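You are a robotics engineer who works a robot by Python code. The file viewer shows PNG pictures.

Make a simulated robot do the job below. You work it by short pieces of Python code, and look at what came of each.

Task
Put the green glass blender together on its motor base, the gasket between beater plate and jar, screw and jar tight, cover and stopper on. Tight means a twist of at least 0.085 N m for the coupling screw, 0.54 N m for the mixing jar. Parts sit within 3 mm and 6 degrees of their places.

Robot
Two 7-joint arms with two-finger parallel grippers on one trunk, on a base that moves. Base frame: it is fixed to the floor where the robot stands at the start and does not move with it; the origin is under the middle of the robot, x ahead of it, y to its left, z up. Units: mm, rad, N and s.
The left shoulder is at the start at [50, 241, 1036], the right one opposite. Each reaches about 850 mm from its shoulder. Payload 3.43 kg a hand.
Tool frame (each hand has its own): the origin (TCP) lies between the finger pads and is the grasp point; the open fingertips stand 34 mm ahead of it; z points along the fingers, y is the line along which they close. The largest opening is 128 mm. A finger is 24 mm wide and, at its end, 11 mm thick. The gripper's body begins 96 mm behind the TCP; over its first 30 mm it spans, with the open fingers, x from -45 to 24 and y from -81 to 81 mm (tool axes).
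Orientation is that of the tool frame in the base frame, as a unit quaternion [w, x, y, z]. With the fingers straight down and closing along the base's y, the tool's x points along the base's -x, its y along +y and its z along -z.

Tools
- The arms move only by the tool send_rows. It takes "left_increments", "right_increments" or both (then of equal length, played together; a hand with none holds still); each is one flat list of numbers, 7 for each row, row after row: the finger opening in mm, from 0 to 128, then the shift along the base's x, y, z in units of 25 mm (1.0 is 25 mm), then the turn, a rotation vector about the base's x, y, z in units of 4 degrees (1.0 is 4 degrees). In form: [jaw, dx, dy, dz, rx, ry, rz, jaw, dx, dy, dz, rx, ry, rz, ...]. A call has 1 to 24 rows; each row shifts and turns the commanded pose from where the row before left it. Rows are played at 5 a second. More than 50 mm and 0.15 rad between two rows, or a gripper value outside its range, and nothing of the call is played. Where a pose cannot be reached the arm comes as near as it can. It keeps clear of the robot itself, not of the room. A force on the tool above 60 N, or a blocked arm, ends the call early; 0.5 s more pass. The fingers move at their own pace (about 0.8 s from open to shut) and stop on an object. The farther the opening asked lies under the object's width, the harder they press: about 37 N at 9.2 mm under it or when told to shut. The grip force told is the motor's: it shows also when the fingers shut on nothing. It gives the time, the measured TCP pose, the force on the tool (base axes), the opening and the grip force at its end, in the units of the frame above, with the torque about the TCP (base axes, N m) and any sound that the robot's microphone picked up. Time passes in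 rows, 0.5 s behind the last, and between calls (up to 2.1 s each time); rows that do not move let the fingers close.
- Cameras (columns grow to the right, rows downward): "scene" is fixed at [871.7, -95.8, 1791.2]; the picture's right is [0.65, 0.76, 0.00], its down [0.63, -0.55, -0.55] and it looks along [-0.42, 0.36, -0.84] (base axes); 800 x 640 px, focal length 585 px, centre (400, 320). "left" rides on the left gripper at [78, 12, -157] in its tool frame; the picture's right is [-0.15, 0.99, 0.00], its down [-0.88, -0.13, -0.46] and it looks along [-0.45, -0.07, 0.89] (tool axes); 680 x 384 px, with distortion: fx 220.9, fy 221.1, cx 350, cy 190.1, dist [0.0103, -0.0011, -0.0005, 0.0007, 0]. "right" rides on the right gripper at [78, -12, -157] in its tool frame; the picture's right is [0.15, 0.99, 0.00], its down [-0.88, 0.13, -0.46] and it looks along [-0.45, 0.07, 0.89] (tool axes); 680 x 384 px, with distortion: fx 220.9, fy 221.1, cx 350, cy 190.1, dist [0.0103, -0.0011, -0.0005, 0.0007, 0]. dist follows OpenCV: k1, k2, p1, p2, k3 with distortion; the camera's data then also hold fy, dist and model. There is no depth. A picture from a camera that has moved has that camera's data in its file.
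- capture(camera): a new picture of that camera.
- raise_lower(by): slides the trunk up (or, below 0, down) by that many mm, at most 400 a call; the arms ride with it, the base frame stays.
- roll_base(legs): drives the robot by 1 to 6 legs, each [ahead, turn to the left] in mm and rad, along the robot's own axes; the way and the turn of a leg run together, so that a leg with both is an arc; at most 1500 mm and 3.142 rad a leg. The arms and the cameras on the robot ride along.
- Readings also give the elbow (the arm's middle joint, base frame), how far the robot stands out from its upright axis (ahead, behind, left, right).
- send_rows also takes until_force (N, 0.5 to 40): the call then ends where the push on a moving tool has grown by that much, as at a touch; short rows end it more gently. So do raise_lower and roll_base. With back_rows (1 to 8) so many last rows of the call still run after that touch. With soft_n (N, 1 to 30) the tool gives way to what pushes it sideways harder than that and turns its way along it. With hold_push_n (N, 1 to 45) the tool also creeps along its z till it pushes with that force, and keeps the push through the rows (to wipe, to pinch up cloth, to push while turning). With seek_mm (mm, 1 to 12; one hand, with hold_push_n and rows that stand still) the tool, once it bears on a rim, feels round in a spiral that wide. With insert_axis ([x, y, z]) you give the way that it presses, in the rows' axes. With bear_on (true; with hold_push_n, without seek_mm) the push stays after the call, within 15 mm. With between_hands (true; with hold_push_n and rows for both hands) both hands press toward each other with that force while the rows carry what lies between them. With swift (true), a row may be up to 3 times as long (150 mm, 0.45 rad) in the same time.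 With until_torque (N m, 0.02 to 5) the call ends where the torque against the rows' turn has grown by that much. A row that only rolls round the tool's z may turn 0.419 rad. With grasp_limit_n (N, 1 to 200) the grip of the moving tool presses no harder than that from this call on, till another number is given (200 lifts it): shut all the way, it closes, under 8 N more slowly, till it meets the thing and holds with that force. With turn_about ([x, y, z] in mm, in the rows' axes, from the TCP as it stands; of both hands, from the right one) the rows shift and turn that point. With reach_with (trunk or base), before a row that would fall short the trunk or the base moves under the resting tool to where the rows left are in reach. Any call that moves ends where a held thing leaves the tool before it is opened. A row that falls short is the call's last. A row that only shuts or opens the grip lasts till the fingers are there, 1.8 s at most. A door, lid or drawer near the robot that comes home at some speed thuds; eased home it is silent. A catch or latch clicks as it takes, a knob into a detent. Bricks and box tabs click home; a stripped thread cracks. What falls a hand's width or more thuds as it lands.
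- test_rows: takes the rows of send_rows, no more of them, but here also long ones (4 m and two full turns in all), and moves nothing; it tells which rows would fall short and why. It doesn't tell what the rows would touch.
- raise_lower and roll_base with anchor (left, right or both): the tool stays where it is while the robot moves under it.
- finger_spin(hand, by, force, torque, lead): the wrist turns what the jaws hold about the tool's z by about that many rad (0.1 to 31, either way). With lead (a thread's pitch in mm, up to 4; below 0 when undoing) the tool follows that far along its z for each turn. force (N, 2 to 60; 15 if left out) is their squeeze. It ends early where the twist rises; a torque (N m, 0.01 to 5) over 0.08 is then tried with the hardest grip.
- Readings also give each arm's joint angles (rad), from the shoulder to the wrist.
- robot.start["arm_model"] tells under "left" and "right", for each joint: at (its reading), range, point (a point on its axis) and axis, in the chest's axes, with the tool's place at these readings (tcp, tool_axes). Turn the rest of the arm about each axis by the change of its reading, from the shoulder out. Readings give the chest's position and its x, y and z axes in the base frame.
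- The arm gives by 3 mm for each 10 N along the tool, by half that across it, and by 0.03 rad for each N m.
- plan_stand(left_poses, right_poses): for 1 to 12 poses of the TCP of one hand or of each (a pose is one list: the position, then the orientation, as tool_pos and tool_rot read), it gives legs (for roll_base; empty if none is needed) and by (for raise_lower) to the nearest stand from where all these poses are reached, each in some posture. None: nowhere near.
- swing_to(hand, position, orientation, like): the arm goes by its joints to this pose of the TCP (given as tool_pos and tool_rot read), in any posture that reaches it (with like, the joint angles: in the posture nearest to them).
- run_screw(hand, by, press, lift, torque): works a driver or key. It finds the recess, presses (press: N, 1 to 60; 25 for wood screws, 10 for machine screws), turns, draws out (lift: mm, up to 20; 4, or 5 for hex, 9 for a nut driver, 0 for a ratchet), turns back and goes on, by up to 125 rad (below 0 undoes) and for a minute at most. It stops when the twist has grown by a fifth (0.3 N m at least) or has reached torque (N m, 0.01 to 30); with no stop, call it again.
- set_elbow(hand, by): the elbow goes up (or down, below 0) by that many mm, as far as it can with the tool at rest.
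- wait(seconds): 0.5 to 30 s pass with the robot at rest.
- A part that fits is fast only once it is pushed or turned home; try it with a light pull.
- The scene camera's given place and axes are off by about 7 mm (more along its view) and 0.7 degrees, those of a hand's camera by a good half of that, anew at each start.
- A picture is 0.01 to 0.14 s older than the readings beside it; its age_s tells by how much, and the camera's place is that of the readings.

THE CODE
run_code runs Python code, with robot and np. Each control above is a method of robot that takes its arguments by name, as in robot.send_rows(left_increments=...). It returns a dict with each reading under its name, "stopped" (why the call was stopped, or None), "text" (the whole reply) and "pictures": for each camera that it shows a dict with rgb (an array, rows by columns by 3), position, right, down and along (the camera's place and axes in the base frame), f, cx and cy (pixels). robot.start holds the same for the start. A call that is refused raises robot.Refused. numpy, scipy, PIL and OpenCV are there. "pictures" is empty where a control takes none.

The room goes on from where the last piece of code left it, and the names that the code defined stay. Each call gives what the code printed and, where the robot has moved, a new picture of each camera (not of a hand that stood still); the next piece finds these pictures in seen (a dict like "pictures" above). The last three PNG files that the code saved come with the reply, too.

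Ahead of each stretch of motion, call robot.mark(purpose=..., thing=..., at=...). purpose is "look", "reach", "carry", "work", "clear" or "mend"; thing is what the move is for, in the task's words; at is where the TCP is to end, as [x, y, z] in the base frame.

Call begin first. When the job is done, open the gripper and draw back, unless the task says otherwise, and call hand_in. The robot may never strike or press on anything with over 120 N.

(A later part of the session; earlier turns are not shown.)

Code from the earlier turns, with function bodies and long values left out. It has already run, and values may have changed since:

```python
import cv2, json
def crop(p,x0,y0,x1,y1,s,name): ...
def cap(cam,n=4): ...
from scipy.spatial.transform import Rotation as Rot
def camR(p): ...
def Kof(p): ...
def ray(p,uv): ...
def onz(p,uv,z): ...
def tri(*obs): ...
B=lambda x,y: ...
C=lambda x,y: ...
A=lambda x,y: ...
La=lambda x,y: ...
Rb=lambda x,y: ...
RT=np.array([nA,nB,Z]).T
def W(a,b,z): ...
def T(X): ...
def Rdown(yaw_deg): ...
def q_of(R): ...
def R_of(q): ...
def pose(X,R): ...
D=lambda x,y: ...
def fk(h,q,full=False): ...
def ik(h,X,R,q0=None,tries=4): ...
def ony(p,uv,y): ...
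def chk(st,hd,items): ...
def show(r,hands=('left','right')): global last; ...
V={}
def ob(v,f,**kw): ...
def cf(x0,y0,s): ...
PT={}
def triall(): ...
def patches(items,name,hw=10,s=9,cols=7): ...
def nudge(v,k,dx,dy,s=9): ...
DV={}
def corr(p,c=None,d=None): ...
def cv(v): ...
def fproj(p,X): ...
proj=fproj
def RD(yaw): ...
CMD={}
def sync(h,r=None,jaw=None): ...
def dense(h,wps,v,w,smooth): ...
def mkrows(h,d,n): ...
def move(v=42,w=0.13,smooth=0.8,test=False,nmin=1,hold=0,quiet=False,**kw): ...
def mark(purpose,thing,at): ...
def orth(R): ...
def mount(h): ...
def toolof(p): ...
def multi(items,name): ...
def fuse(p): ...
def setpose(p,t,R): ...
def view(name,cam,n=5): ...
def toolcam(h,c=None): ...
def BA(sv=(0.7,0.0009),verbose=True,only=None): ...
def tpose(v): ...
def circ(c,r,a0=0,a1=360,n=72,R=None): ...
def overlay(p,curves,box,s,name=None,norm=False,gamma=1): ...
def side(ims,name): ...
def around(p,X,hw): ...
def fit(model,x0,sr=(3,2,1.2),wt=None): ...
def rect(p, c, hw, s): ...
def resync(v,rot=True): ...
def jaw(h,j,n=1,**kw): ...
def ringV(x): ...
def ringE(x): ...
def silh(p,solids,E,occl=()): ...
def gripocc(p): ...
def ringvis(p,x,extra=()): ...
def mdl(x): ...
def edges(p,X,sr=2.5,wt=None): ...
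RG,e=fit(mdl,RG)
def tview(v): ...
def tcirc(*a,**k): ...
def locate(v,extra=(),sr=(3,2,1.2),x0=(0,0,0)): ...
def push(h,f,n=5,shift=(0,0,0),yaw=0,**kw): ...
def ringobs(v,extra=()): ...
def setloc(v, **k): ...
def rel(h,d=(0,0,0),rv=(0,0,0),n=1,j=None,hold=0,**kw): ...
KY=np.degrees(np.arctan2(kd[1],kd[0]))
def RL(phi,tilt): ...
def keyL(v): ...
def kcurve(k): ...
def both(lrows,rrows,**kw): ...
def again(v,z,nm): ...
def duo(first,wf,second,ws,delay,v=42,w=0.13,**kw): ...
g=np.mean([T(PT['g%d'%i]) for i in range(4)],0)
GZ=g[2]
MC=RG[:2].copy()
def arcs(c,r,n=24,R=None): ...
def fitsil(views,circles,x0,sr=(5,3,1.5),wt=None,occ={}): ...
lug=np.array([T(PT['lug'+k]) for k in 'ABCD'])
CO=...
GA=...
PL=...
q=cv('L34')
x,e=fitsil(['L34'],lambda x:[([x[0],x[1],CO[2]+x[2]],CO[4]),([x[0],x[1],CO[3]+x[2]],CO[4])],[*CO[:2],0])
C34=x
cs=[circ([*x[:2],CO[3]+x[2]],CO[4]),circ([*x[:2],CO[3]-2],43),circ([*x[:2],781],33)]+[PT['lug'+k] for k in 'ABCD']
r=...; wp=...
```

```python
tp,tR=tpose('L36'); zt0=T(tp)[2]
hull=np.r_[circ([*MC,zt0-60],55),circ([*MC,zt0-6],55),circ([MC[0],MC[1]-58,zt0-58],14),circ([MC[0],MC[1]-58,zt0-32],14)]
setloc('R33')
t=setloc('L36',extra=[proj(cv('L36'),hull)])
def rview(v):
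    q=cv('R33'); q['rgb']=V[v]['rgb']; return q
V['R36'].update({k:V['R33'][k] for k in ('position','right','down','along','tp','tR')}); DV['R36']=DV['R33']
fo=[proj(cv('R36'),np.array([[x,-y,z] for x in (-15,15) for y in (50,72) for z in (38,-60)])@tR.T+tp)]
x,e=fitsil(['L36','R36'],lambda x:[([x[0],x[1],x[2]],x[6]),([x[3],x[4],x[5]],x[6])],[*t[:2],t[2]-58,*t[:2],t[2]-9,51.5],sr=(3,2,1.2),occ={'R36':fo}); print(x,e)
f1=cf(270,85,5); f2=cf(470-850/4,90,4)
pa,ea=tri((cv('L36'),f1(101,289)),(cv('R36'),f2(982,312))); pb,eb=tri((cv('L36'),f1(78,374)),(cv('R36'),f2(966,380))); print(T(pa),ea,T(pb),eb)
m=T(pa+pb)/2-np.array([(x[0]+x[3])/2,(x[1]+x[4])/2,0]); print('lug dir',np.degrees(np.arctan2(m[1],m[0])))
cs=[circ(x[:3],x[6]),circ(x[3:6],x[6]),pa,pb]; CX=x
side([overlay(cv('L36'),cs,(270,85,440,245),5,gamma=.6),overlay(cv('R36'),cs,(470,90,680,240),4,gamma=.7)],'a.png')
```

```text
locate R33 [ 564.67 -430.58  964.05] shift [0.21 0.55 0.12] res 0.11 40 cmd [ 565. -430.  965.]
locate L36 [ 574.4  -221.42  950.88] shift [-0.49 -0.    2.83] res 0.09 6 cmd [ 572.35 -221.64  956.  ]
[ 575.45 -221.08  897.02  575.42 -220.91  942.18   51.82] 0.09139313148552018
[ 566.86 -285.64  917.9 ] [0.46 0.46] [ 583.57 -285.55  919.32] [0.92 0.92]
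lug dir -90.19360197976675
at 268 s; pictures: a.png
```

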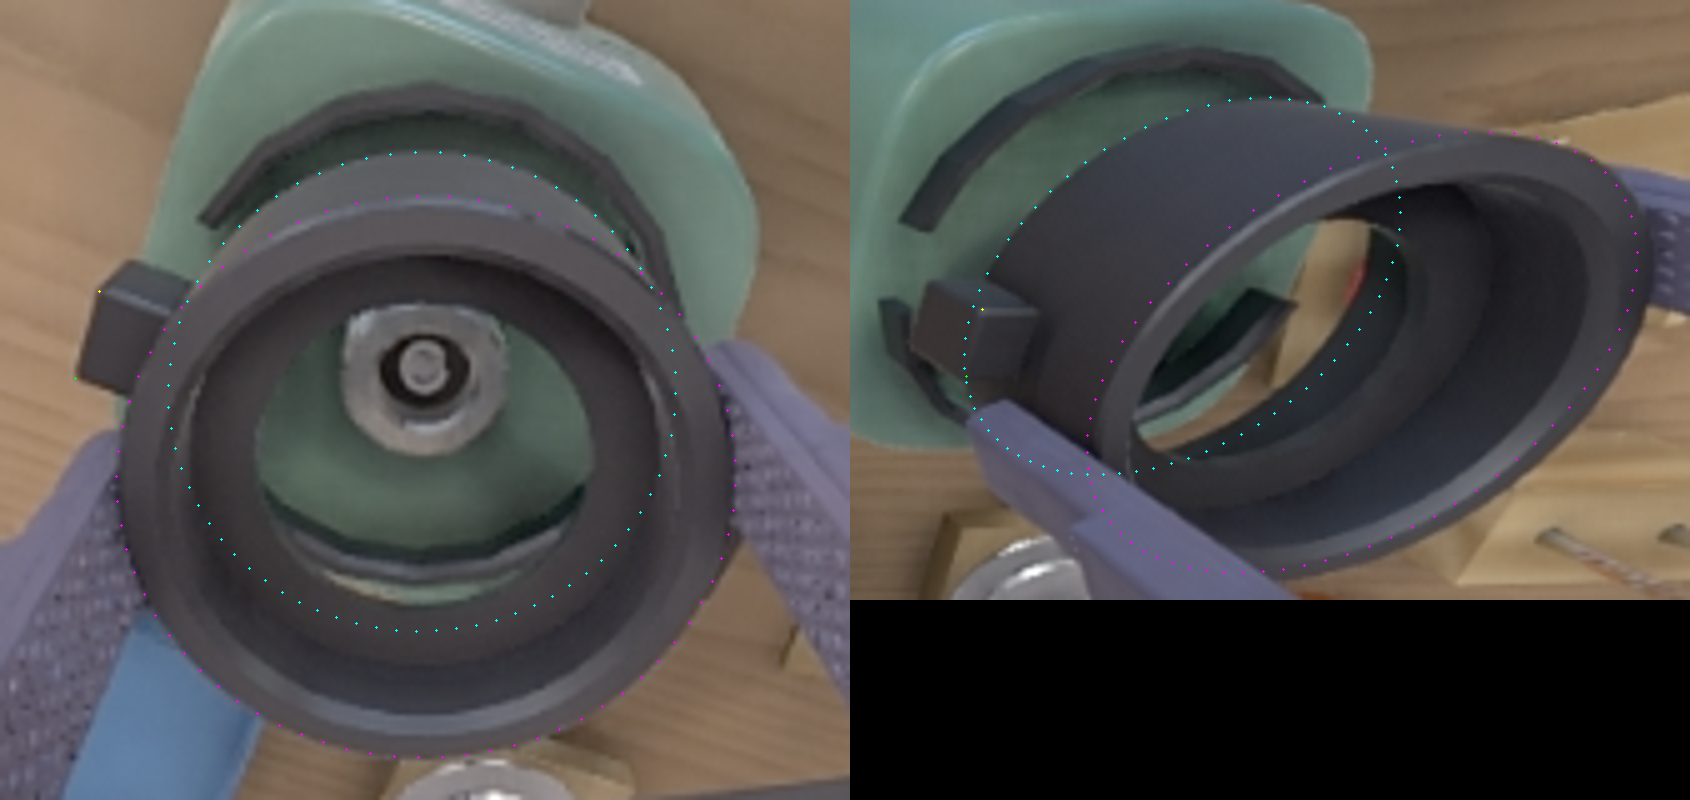

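```python
def collar_meas(lv,rv,z0):
    V[rv].update({k:V['R33'][k] for k in ('position','right','down','along','tp','tR')}); DV[rv]=DV['R33']; DV.pop(lv,None)
    tp,tR=tpose(lv); t=T(tp); ql=cv(lv); qr=cv(rv)
    E=ringE(RG); out=cv2.convexHull(proj(ql,np.r_[circ([t[0],t[1],t[2]-56],53.5),circ([t[0],t[1],t[2]-9],53.5)]).astype('float32')); hole=cv2.convexHull(proj(ql,circ([t[0]+1,t[1],t[2]-32],29)).astype('float32'))
    ok=lambda X:all(cv2.pointPolygonTest(out,(float(a),float(b)),False)<0 or cv2.pointPolygonTest(hole,(float(a),float(b)),False)>0 for a,b in proj(ql,X))
    Es=[E[i] for i in ringvis(ql,RG) if ok(E[i])]+[a for a in arcs([MC[0]-.1,MC[1]-.1,RG[5]+22.6],18.1,12)[:4]+arcs([MC[0]-.1,MC[1]-.1,RG[5]+22.6],18.1,12)[10:] if ok(a)]
    d,e=fit(lambda x:[(ql,X+RT@x) for X in Es],[0,0,0],(2,1.2,1)); DV[lv]=np.r_[orth(camR(V[lv]))@(-RT@d),0,0,0]
    tp,tR=tpose(lv); t=T(tp); print('tool',t,d,e,len(Es))
    fo=[proj(qr,np.array([[x,-y,z] for x in (-15,15) for y in (50,72) for z in (38,-60)])@tR.T+tp)]
    x,e=fitsil([lv,rv],lambda x:[([x[0],x[1],x[2]],x[4]),([x[0],x[1],x[3]],x[4])],[t[0]+1,t[1]+.4,t[2]-55,t[2]-10,51.7],sr=(2,1.2),occ={rv:fo}); print('collar',x,e,'offset',x[:2]-MC)
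    cs=[circ(x[:3],x[4]),circ([*x[:2],x[3]],x[4]),np.concatenate(Es)]
    side([overlay(cv(lv),cs,(270,85,440,245),4,gamma=.6),overlay(qr,cs[:2],(470,90,660,240),4,gamma=.7)],'a.png')
    return t,x
t,x=collar_meas('L36','R36',0)
CMD['left']['p']=W(*t); CMD['left']['R']=Rot.from_matrix(tpose('L36')[1])
r=move(left=[((*(t[:2]+MC-x[:2]),t[2]-15),29.8)],v=5)
view('L37','left'); view('R37','right'); t,x=collar_meas('L37','R37',0)
```

```text
tool [ 574.27 -221.58  955.53] [-0.36  0.15 -1.83] 0.10317619658152996 27
collar [ 576.34 -220.71  896.73  944.81   52.37] 0.09337261182466927 offset [3.98 0.93]
t 269.5 stopped: None
left T [ 570.14 -223.33  938.6 ] yaw 29.8 z [0.0, 0.002, -1.0] gap 103.0 grip 37.3 F [-0.04  0.28 -1.3 ] M [-0.01  0.02  0.01] q [1.791, -0.065, -1.503, 1.539, -1.351, 1.632, -0.777]
  > left joints allow a turn about the tool's z of: [2.269, -4.189]
   cmd [ 570.29 -222.51  940.53] elbow [ 630.37   70.78 1150.  ]
tool [ 569.17 -223.08  942.08] [ 0.85  0.67 -3.  ] 0.1972423793828479 15
collar [ 571.71 -221.65  882.62  930.1    52.83] 0.09530751140138553 offset [-0.64 -0.02]
at 270 s; pictures: scene, left, a.png
```

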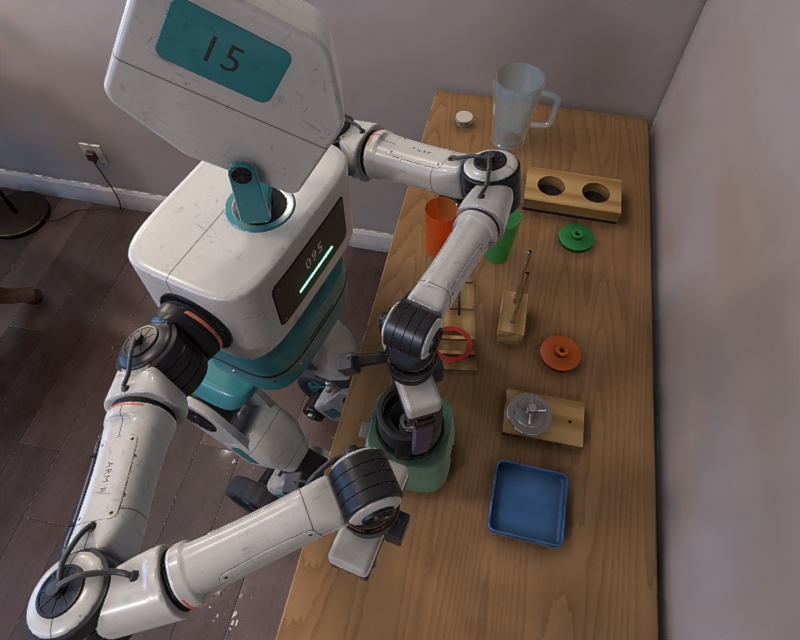

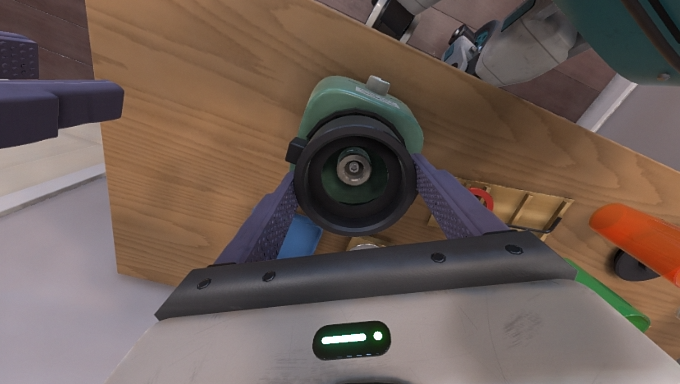

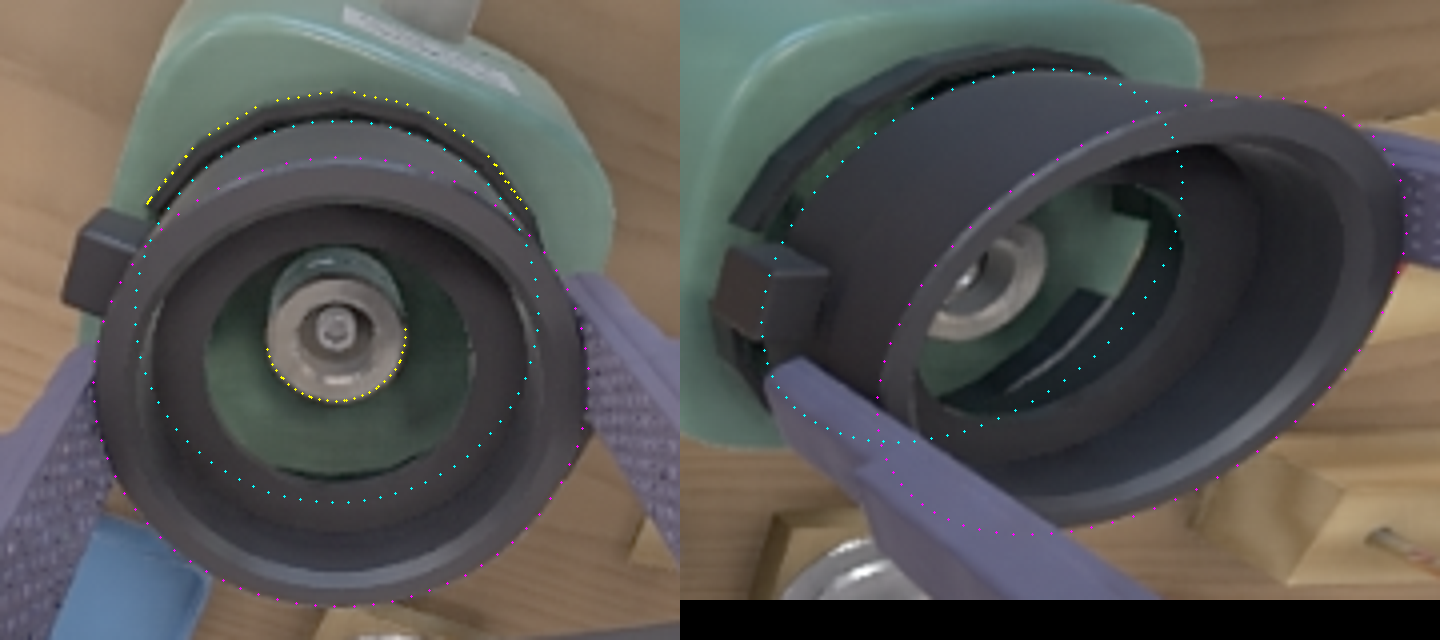

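```python
tp,tR=tpose('L37'); qr=cv('R37'); fo=[proj(qr,np.array([[x,-y,z] for x in (-15,15) for y in (50,72) for z in (38,-60)])@tR.T+tp)]
x2,e=fitsil(['R37'],lambda x:[([x[0],x[1],x[2]],51.7),([x[0],x[1],x[3]],51.7)],[571.7,-221.6,882.6,930],sr=(2,1.2),occ={'R37':fo}); print(x2,e)
p0=T(CMD['left']['p'])
r=move(left=[(p0+[0.8,0,-3],None),(p0+[0.8,0,-23],None)],v=2,smooth=0,until_force=6)
view('L38','left'); view('R38','right'); t,x=collar_meas('L38','R38',0)
```

```text
[ 570.58 -224.44  884.95  932.89] 0.07988541884159163
t 272.7 stopped: stopped in row 14 (left hand): the force on the tool changed by as much as was asked; the commanded pose now lies on the row's line, as far along as the tool got
left T [ 570.8  -222.95  921.5 ] yaw 29.8 z [0.0, 0.0, -1.0] gap 103.0 grip 36.5 F [0.71 1.6  0.8 ] M [-0.1  -0.01  0.02] q [1.765, -0.059, -1.527, 1.557, -1.379, 1.604, -0.771]
  > left joints allow a turn about the tool's z of: [2.094, -4.014]
  > stopped in row 14 (left hand): the force on the tool changed by as much as was asked; the commanded pose now lies on the row's line, as far along as the tool got
   cmd [ 570.8  -222.95  921.5 ] elbow [ 636.07   73.99 1144.5 ]
tool [ 569.5  -222.63  924.45] [ 1.89 -0.26 -2.09] 0.20096174840321507 14
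collar [ 572.18 -221.36  867.86  913.01   52.48] 0.1954029101963509 offset [-0.17  0.28]
at 273 s; pictures: scene, left, a.png
```

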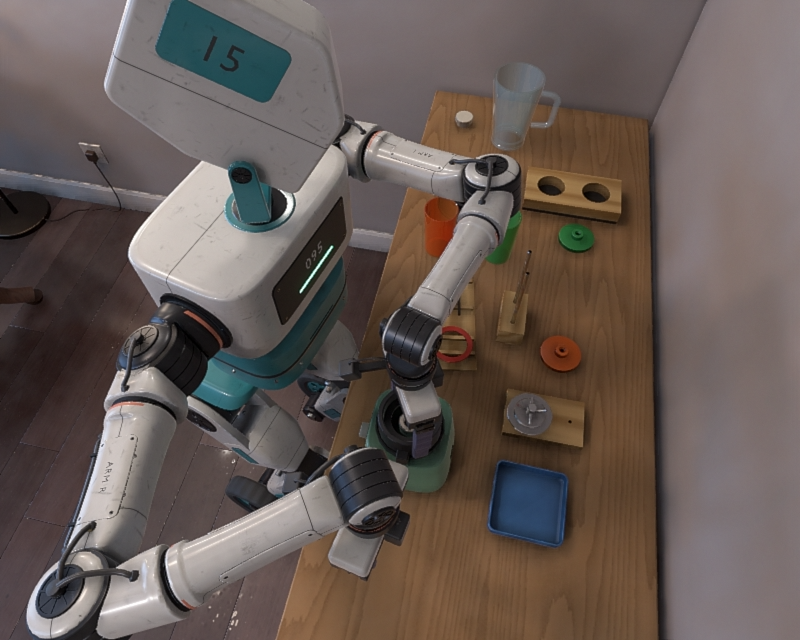

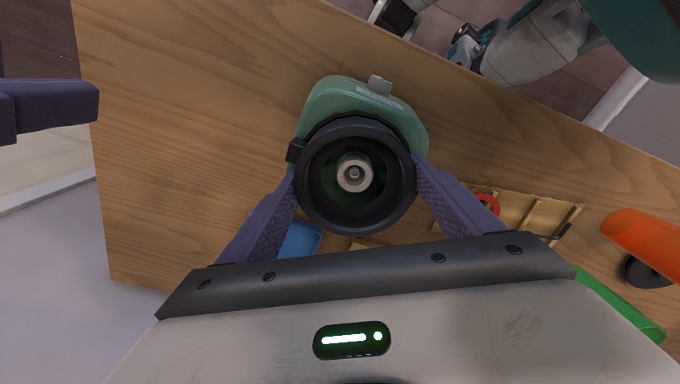

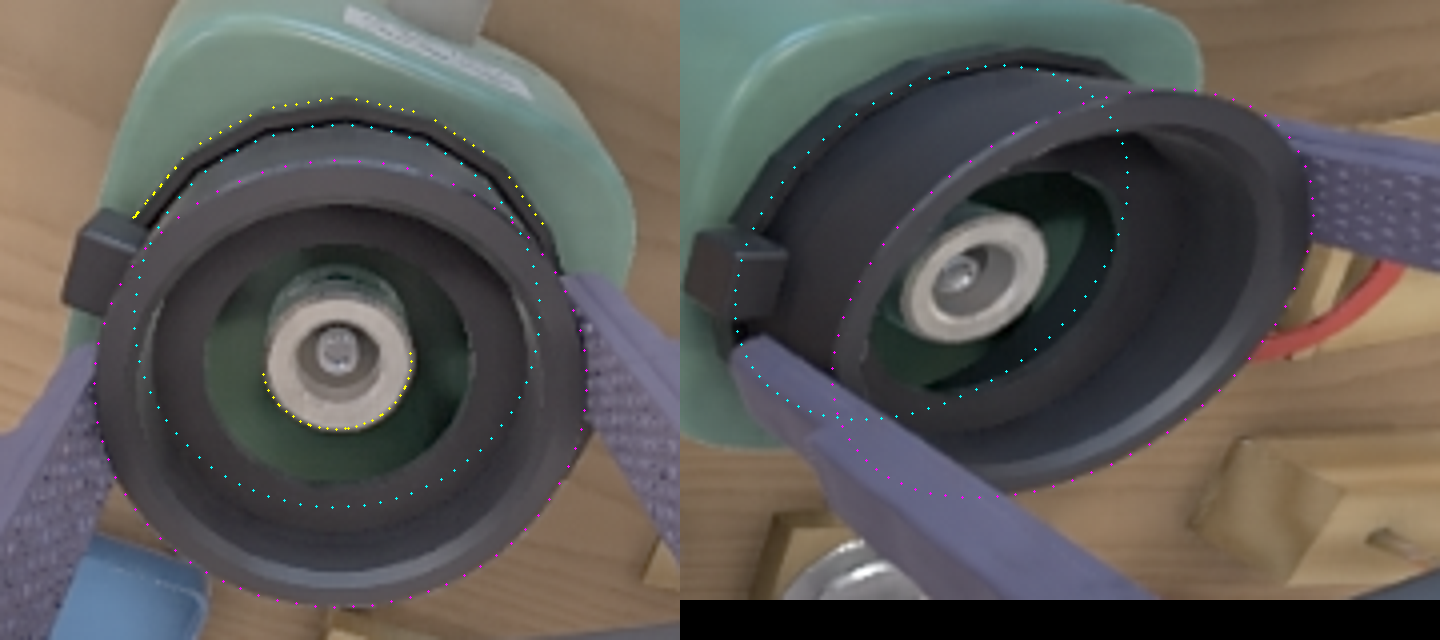

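```python
DV.pop('L38'); resync('L38')
mark('clear','jar collar',(*MC,975))
r=jaw('left',116)
mark('reach','gasket',(*GA[:2],806))
p0=T(CMD['left']['p'])
wp=[((p0[0],p0[1]+2,990),28,116),((605,-20,985),12,104),((*GA[:2],930),10,100),((*GA[:2],830),10,98)]
move(left=wp,test=True)
r=move(left=wp,smooth=0.6)
view('L39','left'); view('R39','right'); view('S39','scene')
x,e=fitsil(['L39'],lambda x:[([x[0],x[1],x[2]],GA[4])],[*GA[:3]],wt=(1,-1,0)); print('gasket',x,e,T(tpose('L39')[0])); G39=x
print(fit(lambda y:[(cv('L39'),circ(x,y[0]))],[30.5],wt=(1,-1,0)))
V['R39'].update({k:V['R33'][k] for k in ('position','right','down','along','tp','tR')}); DV['R39']=DV['R33']
side([overlay(cv('L39'),[circ(x,GA[4])],(270,105,440,235),4),overlay(cv('R39'),[],(470,90,680,240),4,gamma=.7)],'a.png')
# beater arms
f8=cf(472,150,9); f25=cf(165-756/9,85,9)
print('arm tips',T(tri((cv('R8'),f8(570,543)),(cv('R25'),f25(828,274)))[0]),T(tri((cv('R8'),f8(258,495)),(cv('R25'),f25(1090,208)))[0]),T(tri((cv('R8'),f8(385,327)),(cv('R25'),f25(1150,440)))[0]))
hb=T(PT['hub']); cs=[np.array([[hb[0]+s_*r_,hb[1],z] for s_ in (1,-1) for r_ in (10,15,20,25)]+[[hb[0],hb[1]+s_*r_,z] for s_ in (1,-1) for r_ in (10,15,20,25)])@RT.T for z in (790,795,800)]
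side([overlay(cv('R8'),cs,(472,150,556,225),9),overlay(cv('R25'),cs,(165,85,235,155),9)],'b.png')
```

```text
resync [0.6  0.06 0.86] [-0.59 -0.32  0.5 ]
t 273.6 stopped: None
left T [ 570.   -221.35  920.5 ] yaw 29.8 z [0.0, 0.0, -1.0] gap 115.7 grip 0.1 F [ 0.4  0.2 -1.1] M [ 0.02 -0.02 -0.01] q [1.763, -0.058, -1.527, 1.562, -1.379, 1.604, -0.768]
  > left joints allow a turn about the tool's z of: [2.094, -4.014]
every row is in reach
t 276.9 stopped: None
left T [608.44   6.73 829.3 ] yaw 10.0 z [-0.002, -0.001, -1.0] gap 97.8 grip 0.1 F [-0.02 -0.36  0.5 ] M [-0.02  0.01 -0.04] q [1.566, 0.723, -1.627, 2.199, -1.606, 1.525, -1.26]
  > left joints allow a turn about the tool's z of: [1.745, -4.189]
   cmd [610.87   5.92 830.  ] elbow [ 632.23  307.37 1078.6 ]
gasket [610.61   5.31 773.78] 0.10320227538895894 [609.4    6.77 829.97]
(array([30.64]), 0.20800029477265314)
arm tips [ 803.34 -112.71  804.39] [ 778.1  -137.94  788.88] [ 752.71 -113.12  803.17]
at 277 s; pictures: scene, left, a.png, b.png
```

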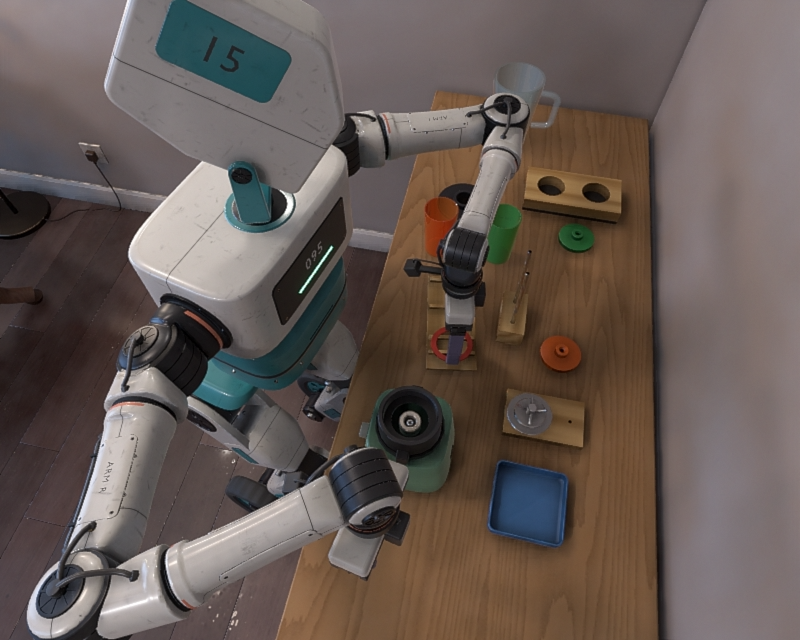

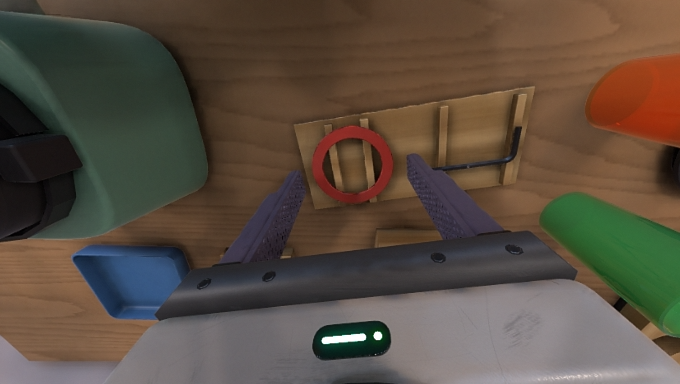

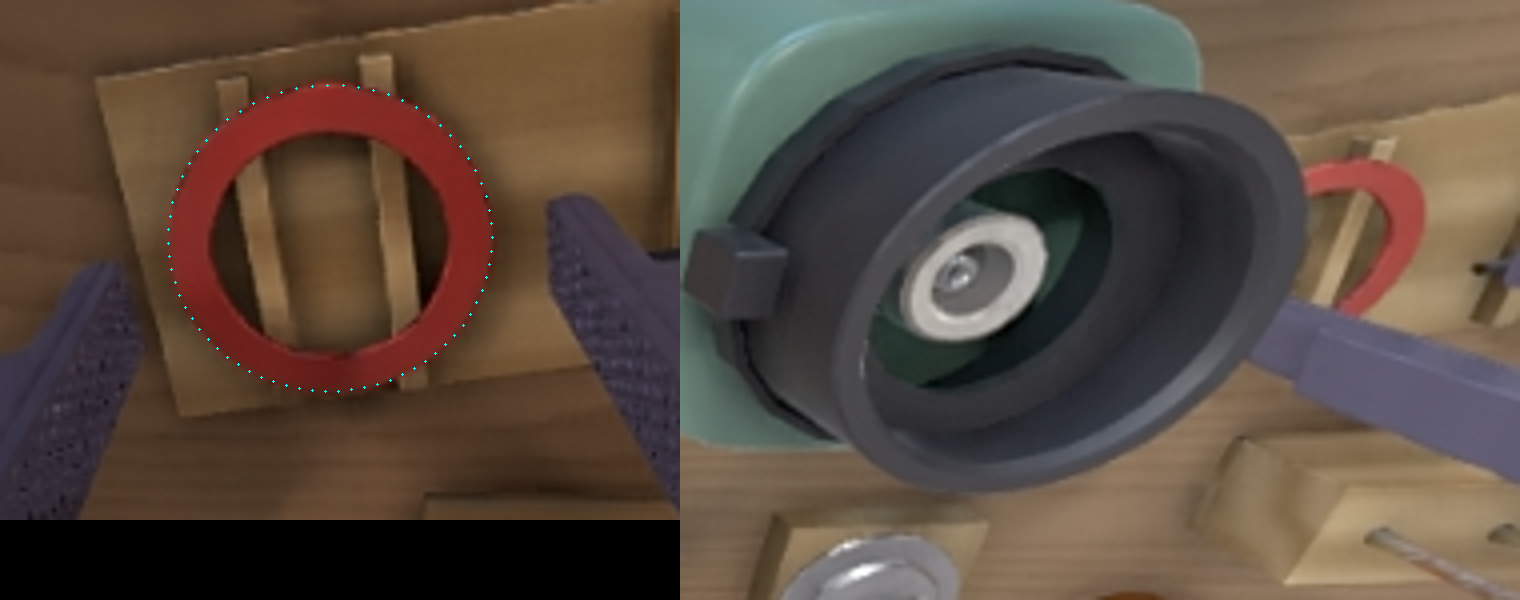

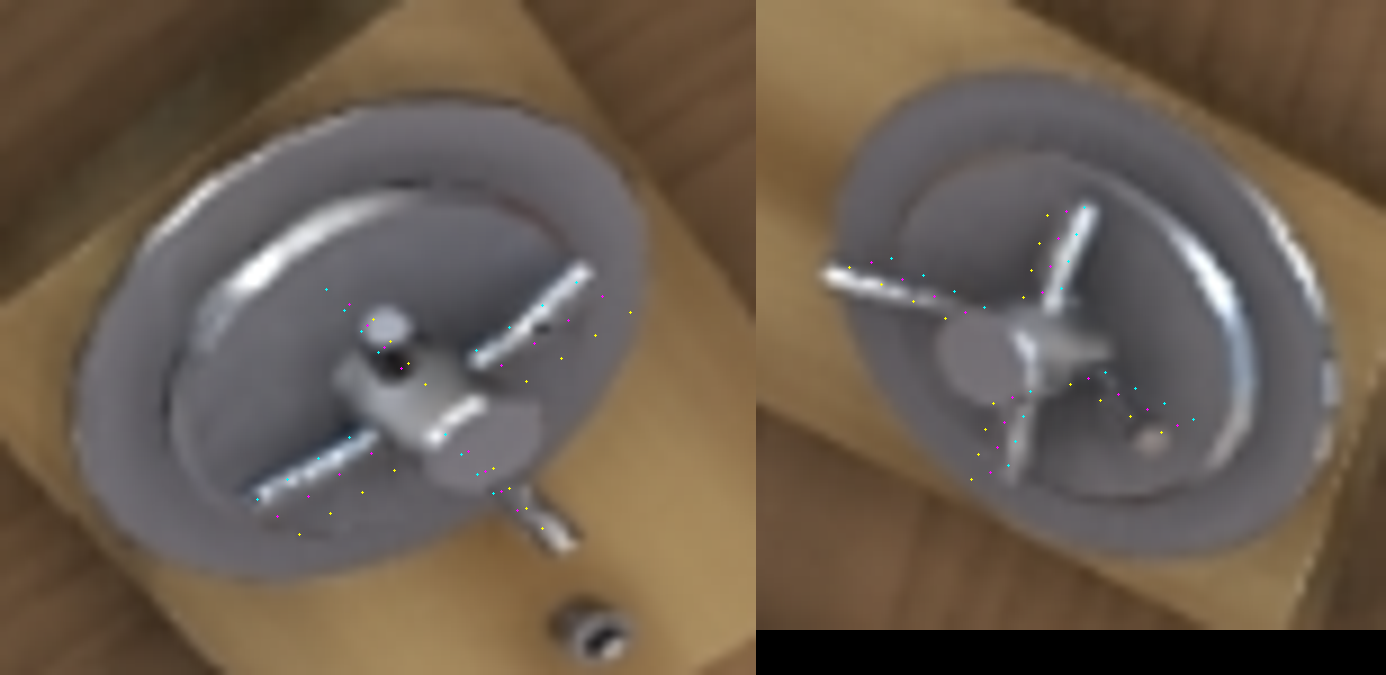

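```python
resync('L39')
r=move(left=[((*G39[:2],806),10,94)],v=10)
r=jaw('left',0,grasp_limit_n=12)
view('L40','left')
def gas_in_tool(v):
    q=tview(v); R_=lambda x:cv2.Rodrigues(np.array([0,x[3]/40,0]))[0]
    return fit(lambda x:[(q,tcirc(x[:3],GA[4],a0,a1,20,R_(x))) for a0,a1 in ((-65,65),(130,230))]+[(q,tcirc(x[:3],30.63,R=R_(x)))],[0,0,32,0],wt=(1,-1,0))
print(gas_in_tool('L40'))
if 78<r['left_finger_gap']<86:
    mark('carry','gasket',(*PL[:2],815))
    r=move(left=[((G39[0]+2,G39[1]-2,850),10),((650,-70,875),5),((750,-110,875),0),((*PL[:2],852),0)],v=30,smooth=0.6)
    view('L41','left'); view('R41','right'); view('S41','scene'); print(gas_in_tool('L41'))
    side([overlay(cv('L40'),[],(290,115,420,235),5),overlay(cv('L41'),[],(290,115,420,235),5)],'a.png')
```

```text
resync [-1.47  0.85 -0.03] [-0.06  4.19  1.51]
t 278.1 stopped: None
left T [609.99   5.3  804.6 ] yaw 10.1 z [0.003, 0.005, -1.0] gap 95.3 grip 0.1 F [ 0.94  0.42 -0.6 ] M [ 0.01 -0.03 -0.03] q [1.517, 0.709, -1.665, 2.19, -1.681, 1.496, -1.25]
  > left joints allow a turn about the tool's z of: [1.745, -4.189]
   cmd [610.61   5.31 806.  ] elbow [ 631.03  302.64 1069.1 ]
t 279.5 stopped: None
left T [610.01   5.16 804.6 ] yaw 10.1 z [0.003, 0.005, -1.0] gap 83.2 grip 10.2 F [ 0.26 -0.82 -0.5 ] M [ 0.   -0.01 -0.02] q [1.517, 0.709, -1.665, 2.19, -1.681, 1.496, -1.25]
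  > left joints allow a turn about the tool's z of: [1.745, -4.189]
(array([-1.33, -0.07, 32.12, -0.4 ]), 0.14564461040054705)
t 282.3 stopped: None
left T [ 779.11 -114.43  849.1 ] yaw -0.1 z [0.002, 0.006, -1.0] gap 83.2 grip 10.6 F [-0.02  0.14 -0.7 ] M [ 0.04 -0.    0.01] q [1.58, 0.243, -1.573, 1.248, -1.567, 1.58, -1.908]
  > left joints allow a turn about the tool's z of: [1.047, -4.887]
   cmd [ 778.01 -113.28  852.  ] elbow [ 661.96  161.15 1086.4 ]
(array([-1.18, -0.01, 31.47, -0.41]), 0.10714522261092778)
at 282 s; pictures: scene, left, a.png
```

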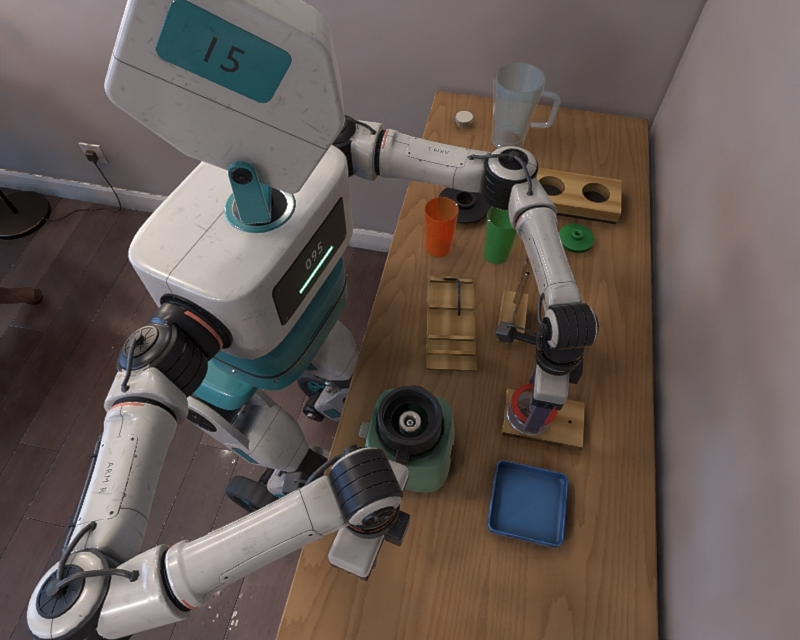

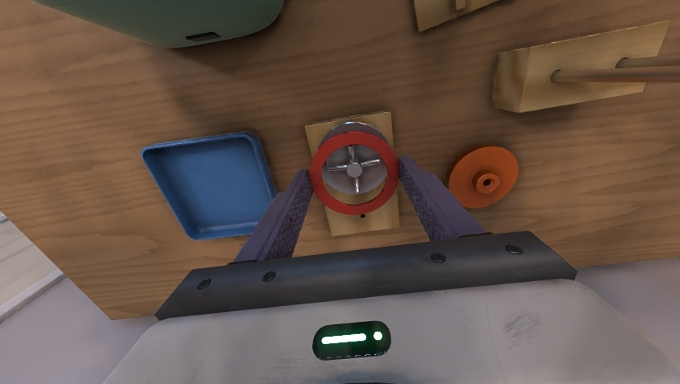

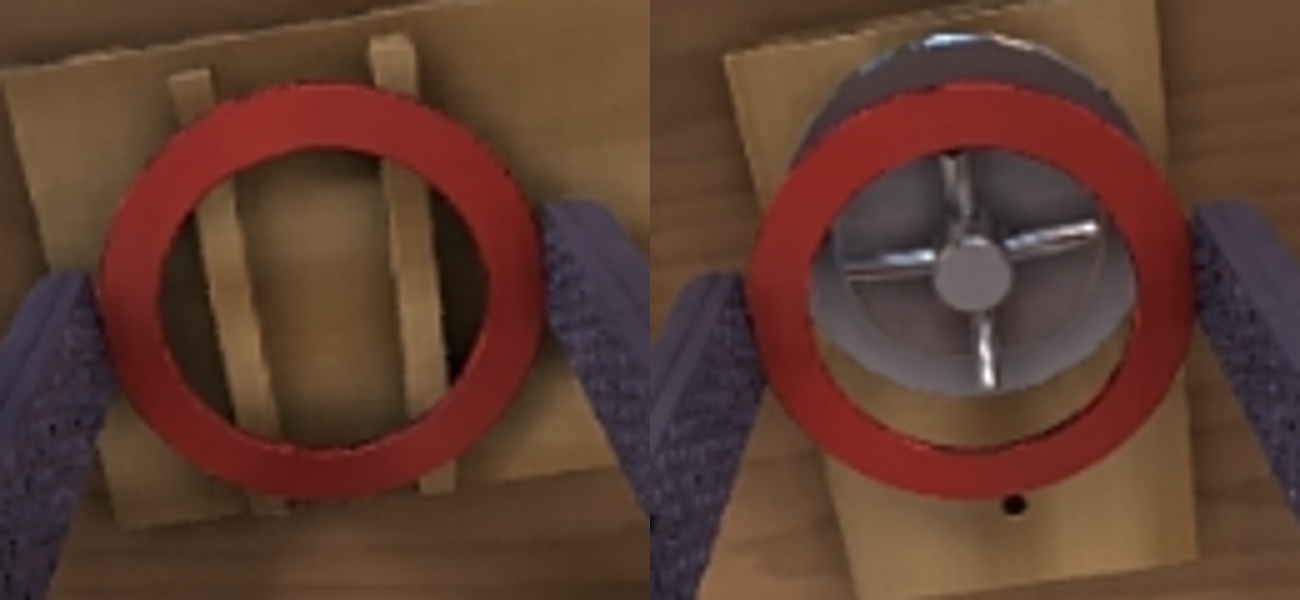

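```python
def plate_in(v,arcs_=((140,220),(-40,40))):
    q=cv(v); x,e=fit(lambda x:[(q,circ([x[0],x[1],805],8,n=30))]+[(q,circ([x[0],x[1],777.4],41.3,a0,a1,20)) for a0,a1 in arcs_],[*PL[:2]]); 
    xh,e2=fit(lambda x:[(q,circ([x[0],x[1],805],x[2],n=30))],[*x,8],(1.5,1))
    tp,tR=tpose(v); gp=T(tp+tR@np.array([-1.25,0,31.8])); print('plate',x,e,'hub',xh,'tool',T(tp),'gasket',gp); return x,gp
x,gp=plate_in('L41'); resync('L41')
r=move(left=[((x[0]-1.25,x[1],820),0)],v=8)
view('L42','left'); x,gp=plate_in('L42',())
q=cv('L42'); print(fit(lambda x:[(q,circ([x[0],x[1],781],x[2],-70,70,n=30))],[*x,28.5],(1.5,1)))
overlay(q,[circ([*x,781],28.5)],(300,125,410,225),10,'a.png')
```

```text
plate [ 778.66 -113.75] 0.20119285958078903 hub [ 778.68 -113.77    7.79] tool [ 778.82 -114.44  850.47] gasket [ 780.13 -114.21  818.67]
resync [ 0.81 -1.16 -1.53] [ 7.22 -1.79  0.17]
t 284.1 stopped: None
left T [ 776.95 -113.8   819.9 ] yaw -0.1 z [0.005, -0.004, -1.0] gap 83.2 grip 9.8 F [-0.14 -0.52  0.2 ] M [-0.01  0.03 -0.01] q [1.532, 0.253, -1.595, 1.264, -1.6, 1.524, -1.901]
  > left joints allow a turn about the tool's z of: [1.047, -4.887]
   cmd [ 777.41 -113.75  820.  ] elbow [ 658.98  166.66 1069.3 ]
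plate [ 776.93 -113.36] 0.23622159489210867 hub [ 777.13 -113.56    7.63] tool [ 776.82 -113.68  820.27] gasket [ 778.21 -113.77  788.47]
(array([ 778.27, -114.05,   29.13]), 0.078344691846928)
at 284 s; pictures: scene, left, a.png
```

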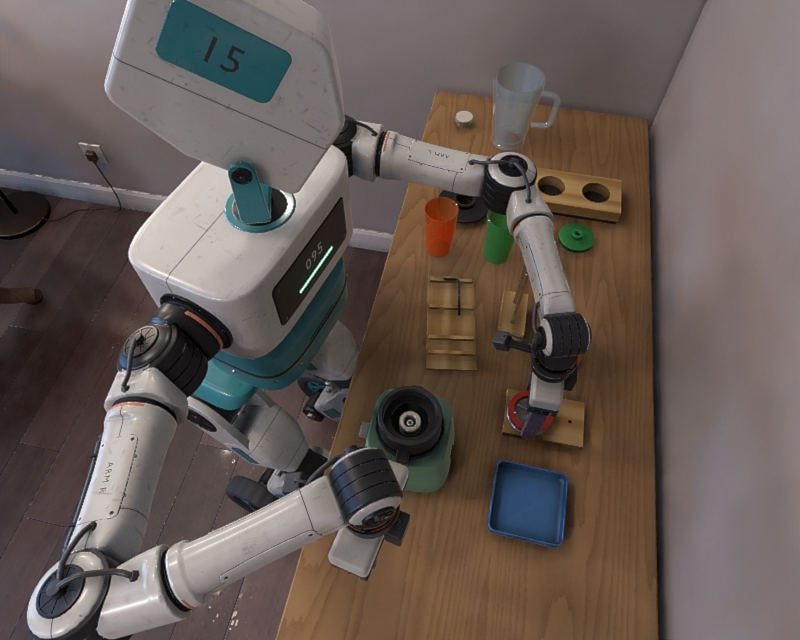

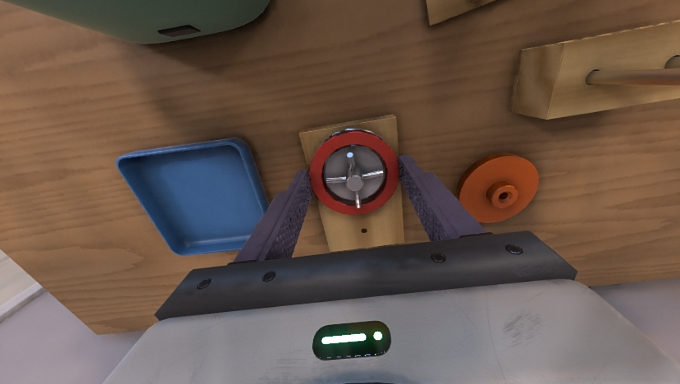

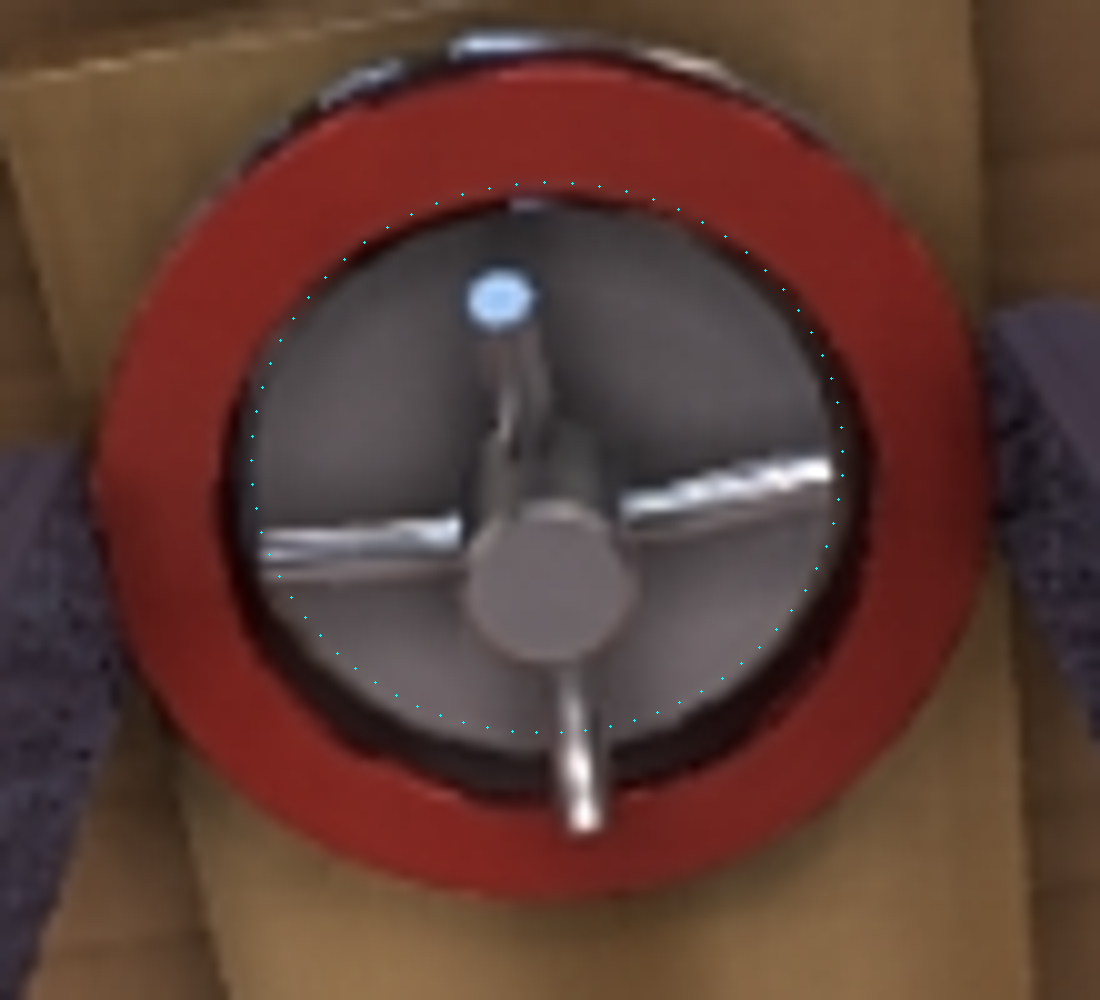

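```python
p0=T(CMD['left']['p'])
r=move(left=[(p0+[-0.7,0,-2],None),(p0+[-0.7,0,-12],None)],v=1.3,smooth=0,until_force=2.5)
view('L43','left'); x,gp=plate_in('L43',()); print(gas_in_tool('L43'))
q=cv('L43'); print(fit(lambda x:[(q,circ([x[0],x[1],782],x[2],n=60))],[*x,28.5],(1.5,1)))
overlay(q,[circ([*x,782],28.5)],(300,125,410,225),10,'a.png',gamma=.7)
```

```text
t 286.6 stopped: stopped in row 10 (left hand): the force on the tool changed by as much as was asked; the commanded pose now lies on the row's line, as far along as the tool got
left T [ 776.1  -113.28  811.4 ] yaw -0.1 z [0.005, -0.004, -1.0] gap 83.2 grip 10.0 F [-0.74  0.18  0.1 ] M [0.06 0.   0.06] q [1.52, 0.251, -1.602, 1.262, -1.609, 1.511, -1.901]
  > left joints allow a turn about the tool's z of: [1.047, -4.887]
  > stopped in row 10 (left hand): the force on the tool changed by as much as was asked; the commanded pose now lies on the row's line, as far along as the tool got
   cmd [ 776.1  -113.28  811.4 ] elbow [ 657.13  167.69 1062.  ]
plate [ 777.11 -114.4 ] 0.12522965875686312 hub [ 777.15 -114.18    7.82] tool [ 776.14 -113.74  812.72] gasket [ 777.53 -113.83  780.93]
(array([-0.34,  0.18, 28.77,  0.91]), 0.15550742387411484)
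(array([ 776.94, -113.76,   29.29]), 0.07631642069856365)
at 287 s; pictures: scene, left, a.png
```

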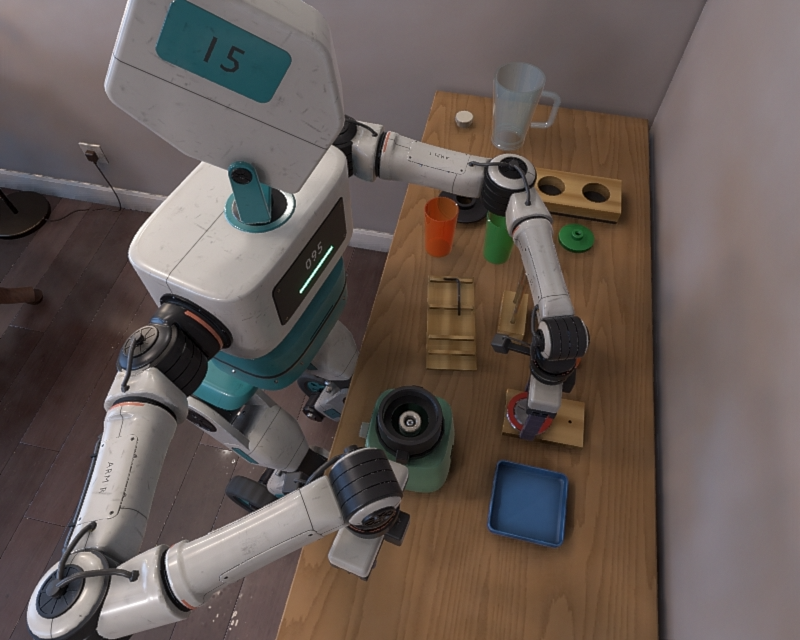

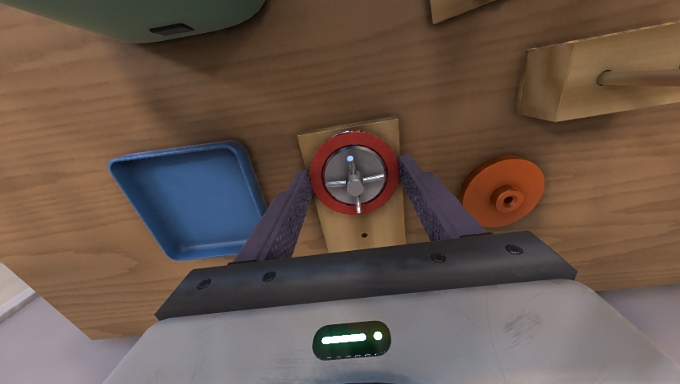

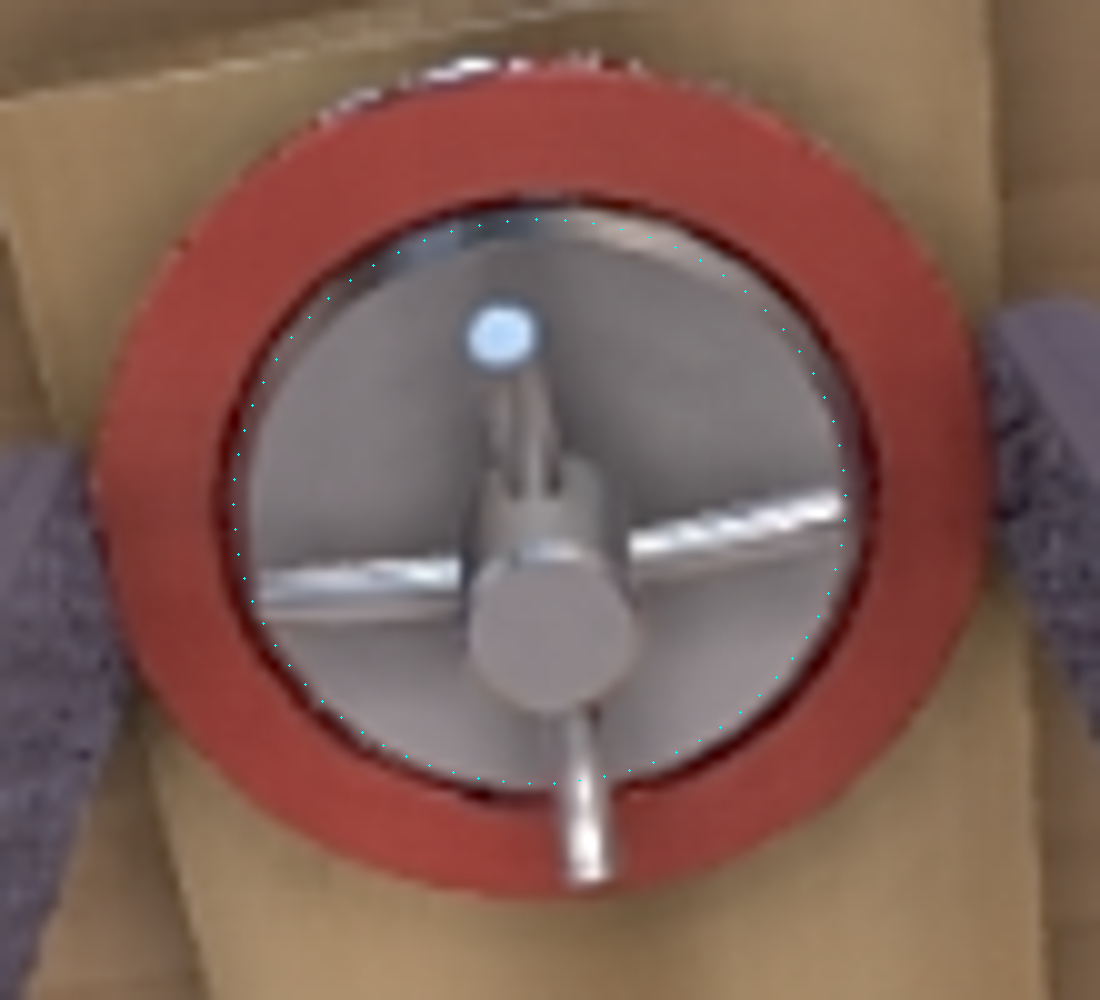

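```python
resync('L43',rot=False); CMD['left']['R']=RD(0); zc=T(CMD['left']['p'])[2]
mark('clear','gasket',(777,-113.8,832))
r=jaw('left',92)
mark('reach','beater plate',(777,-113.8,832))
r=move(left=[((777,-114.1,zc+12),None,88),((777.1,-114.1,zc+20.5),None,64)],v=8,smooth=0,quiet=True)
r=jaw('left',28)
view('L44','left'); view('R44','right'); x,gp=plate_in('L44',())
q=cv('L44'); print('gasket',fit(lambda y:[(q,circ(y,GA[4],a0,a1,20)) for a0,a1 in ((-15,15),(110,250))]+[(q,circ(y,30.63,120,240,30))],[*x,780.5],wt=(1,-1,0)))
V['R44'].update({k:V['R33'][k] for k in ('position','right','down','along','tp','tR')}); DV['R44']=DV['R33']
side([overlay(q,[circ([*x,805],8,n=20)],(300,120,410,220),7,gamma=.7),overlay(cv('R44'),[],(485,215,555,285),10)],'a.png')
```

```text
resync [ 0.04 -0.46  1.32] [0.92 0.51 1.93]
t 287.4 stopped: None
left T [ 776.1  -113.28  811.4 ] yaw -0.1 z [0.005, -0.004, -1.0] gap 92.2 grip 0.1 F [-0.29 -1.04 -0.5 ] M [-0.01 -0.    0.  ] q [1.52, 0.251, -1.602, 1.262, -1.609, 1.511, -1.901]
  > left joints allow a turn about the tool's z of: [1.047, -4.887]
t 289.1 stopped: None
  > left joints allow a turn about the tool's z of: [1.047, -4.887]
t 292.1 stopped: None
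left T [ 776.73 -114.26  832.1 ] yaw 0.0 z [-0.002, -0.006, -1.0] gap 29.2 grip 0.0 F [-0.34  0.38  0.  ] M [0.01 0.01 0.  ] q [1.55, 0.25, -1.581, 1.253, -1.581, 1.548, -1.909]
  > left joints allow a turn about the tool's z of: [1.047, -4.887]
plate [ 777.47 -114.2 ] 0.1284440817510183 hub [ 777.39 -114.13    7.87] tool [ 777.45 -113.89  833.49] gasket [ 778.64 -114.04  801.69]
gasket (array([ 777.69, -113.36,  780.3 ]), 0.1400523857401206)
at 292 s; pictures: scene, left, a.png
```

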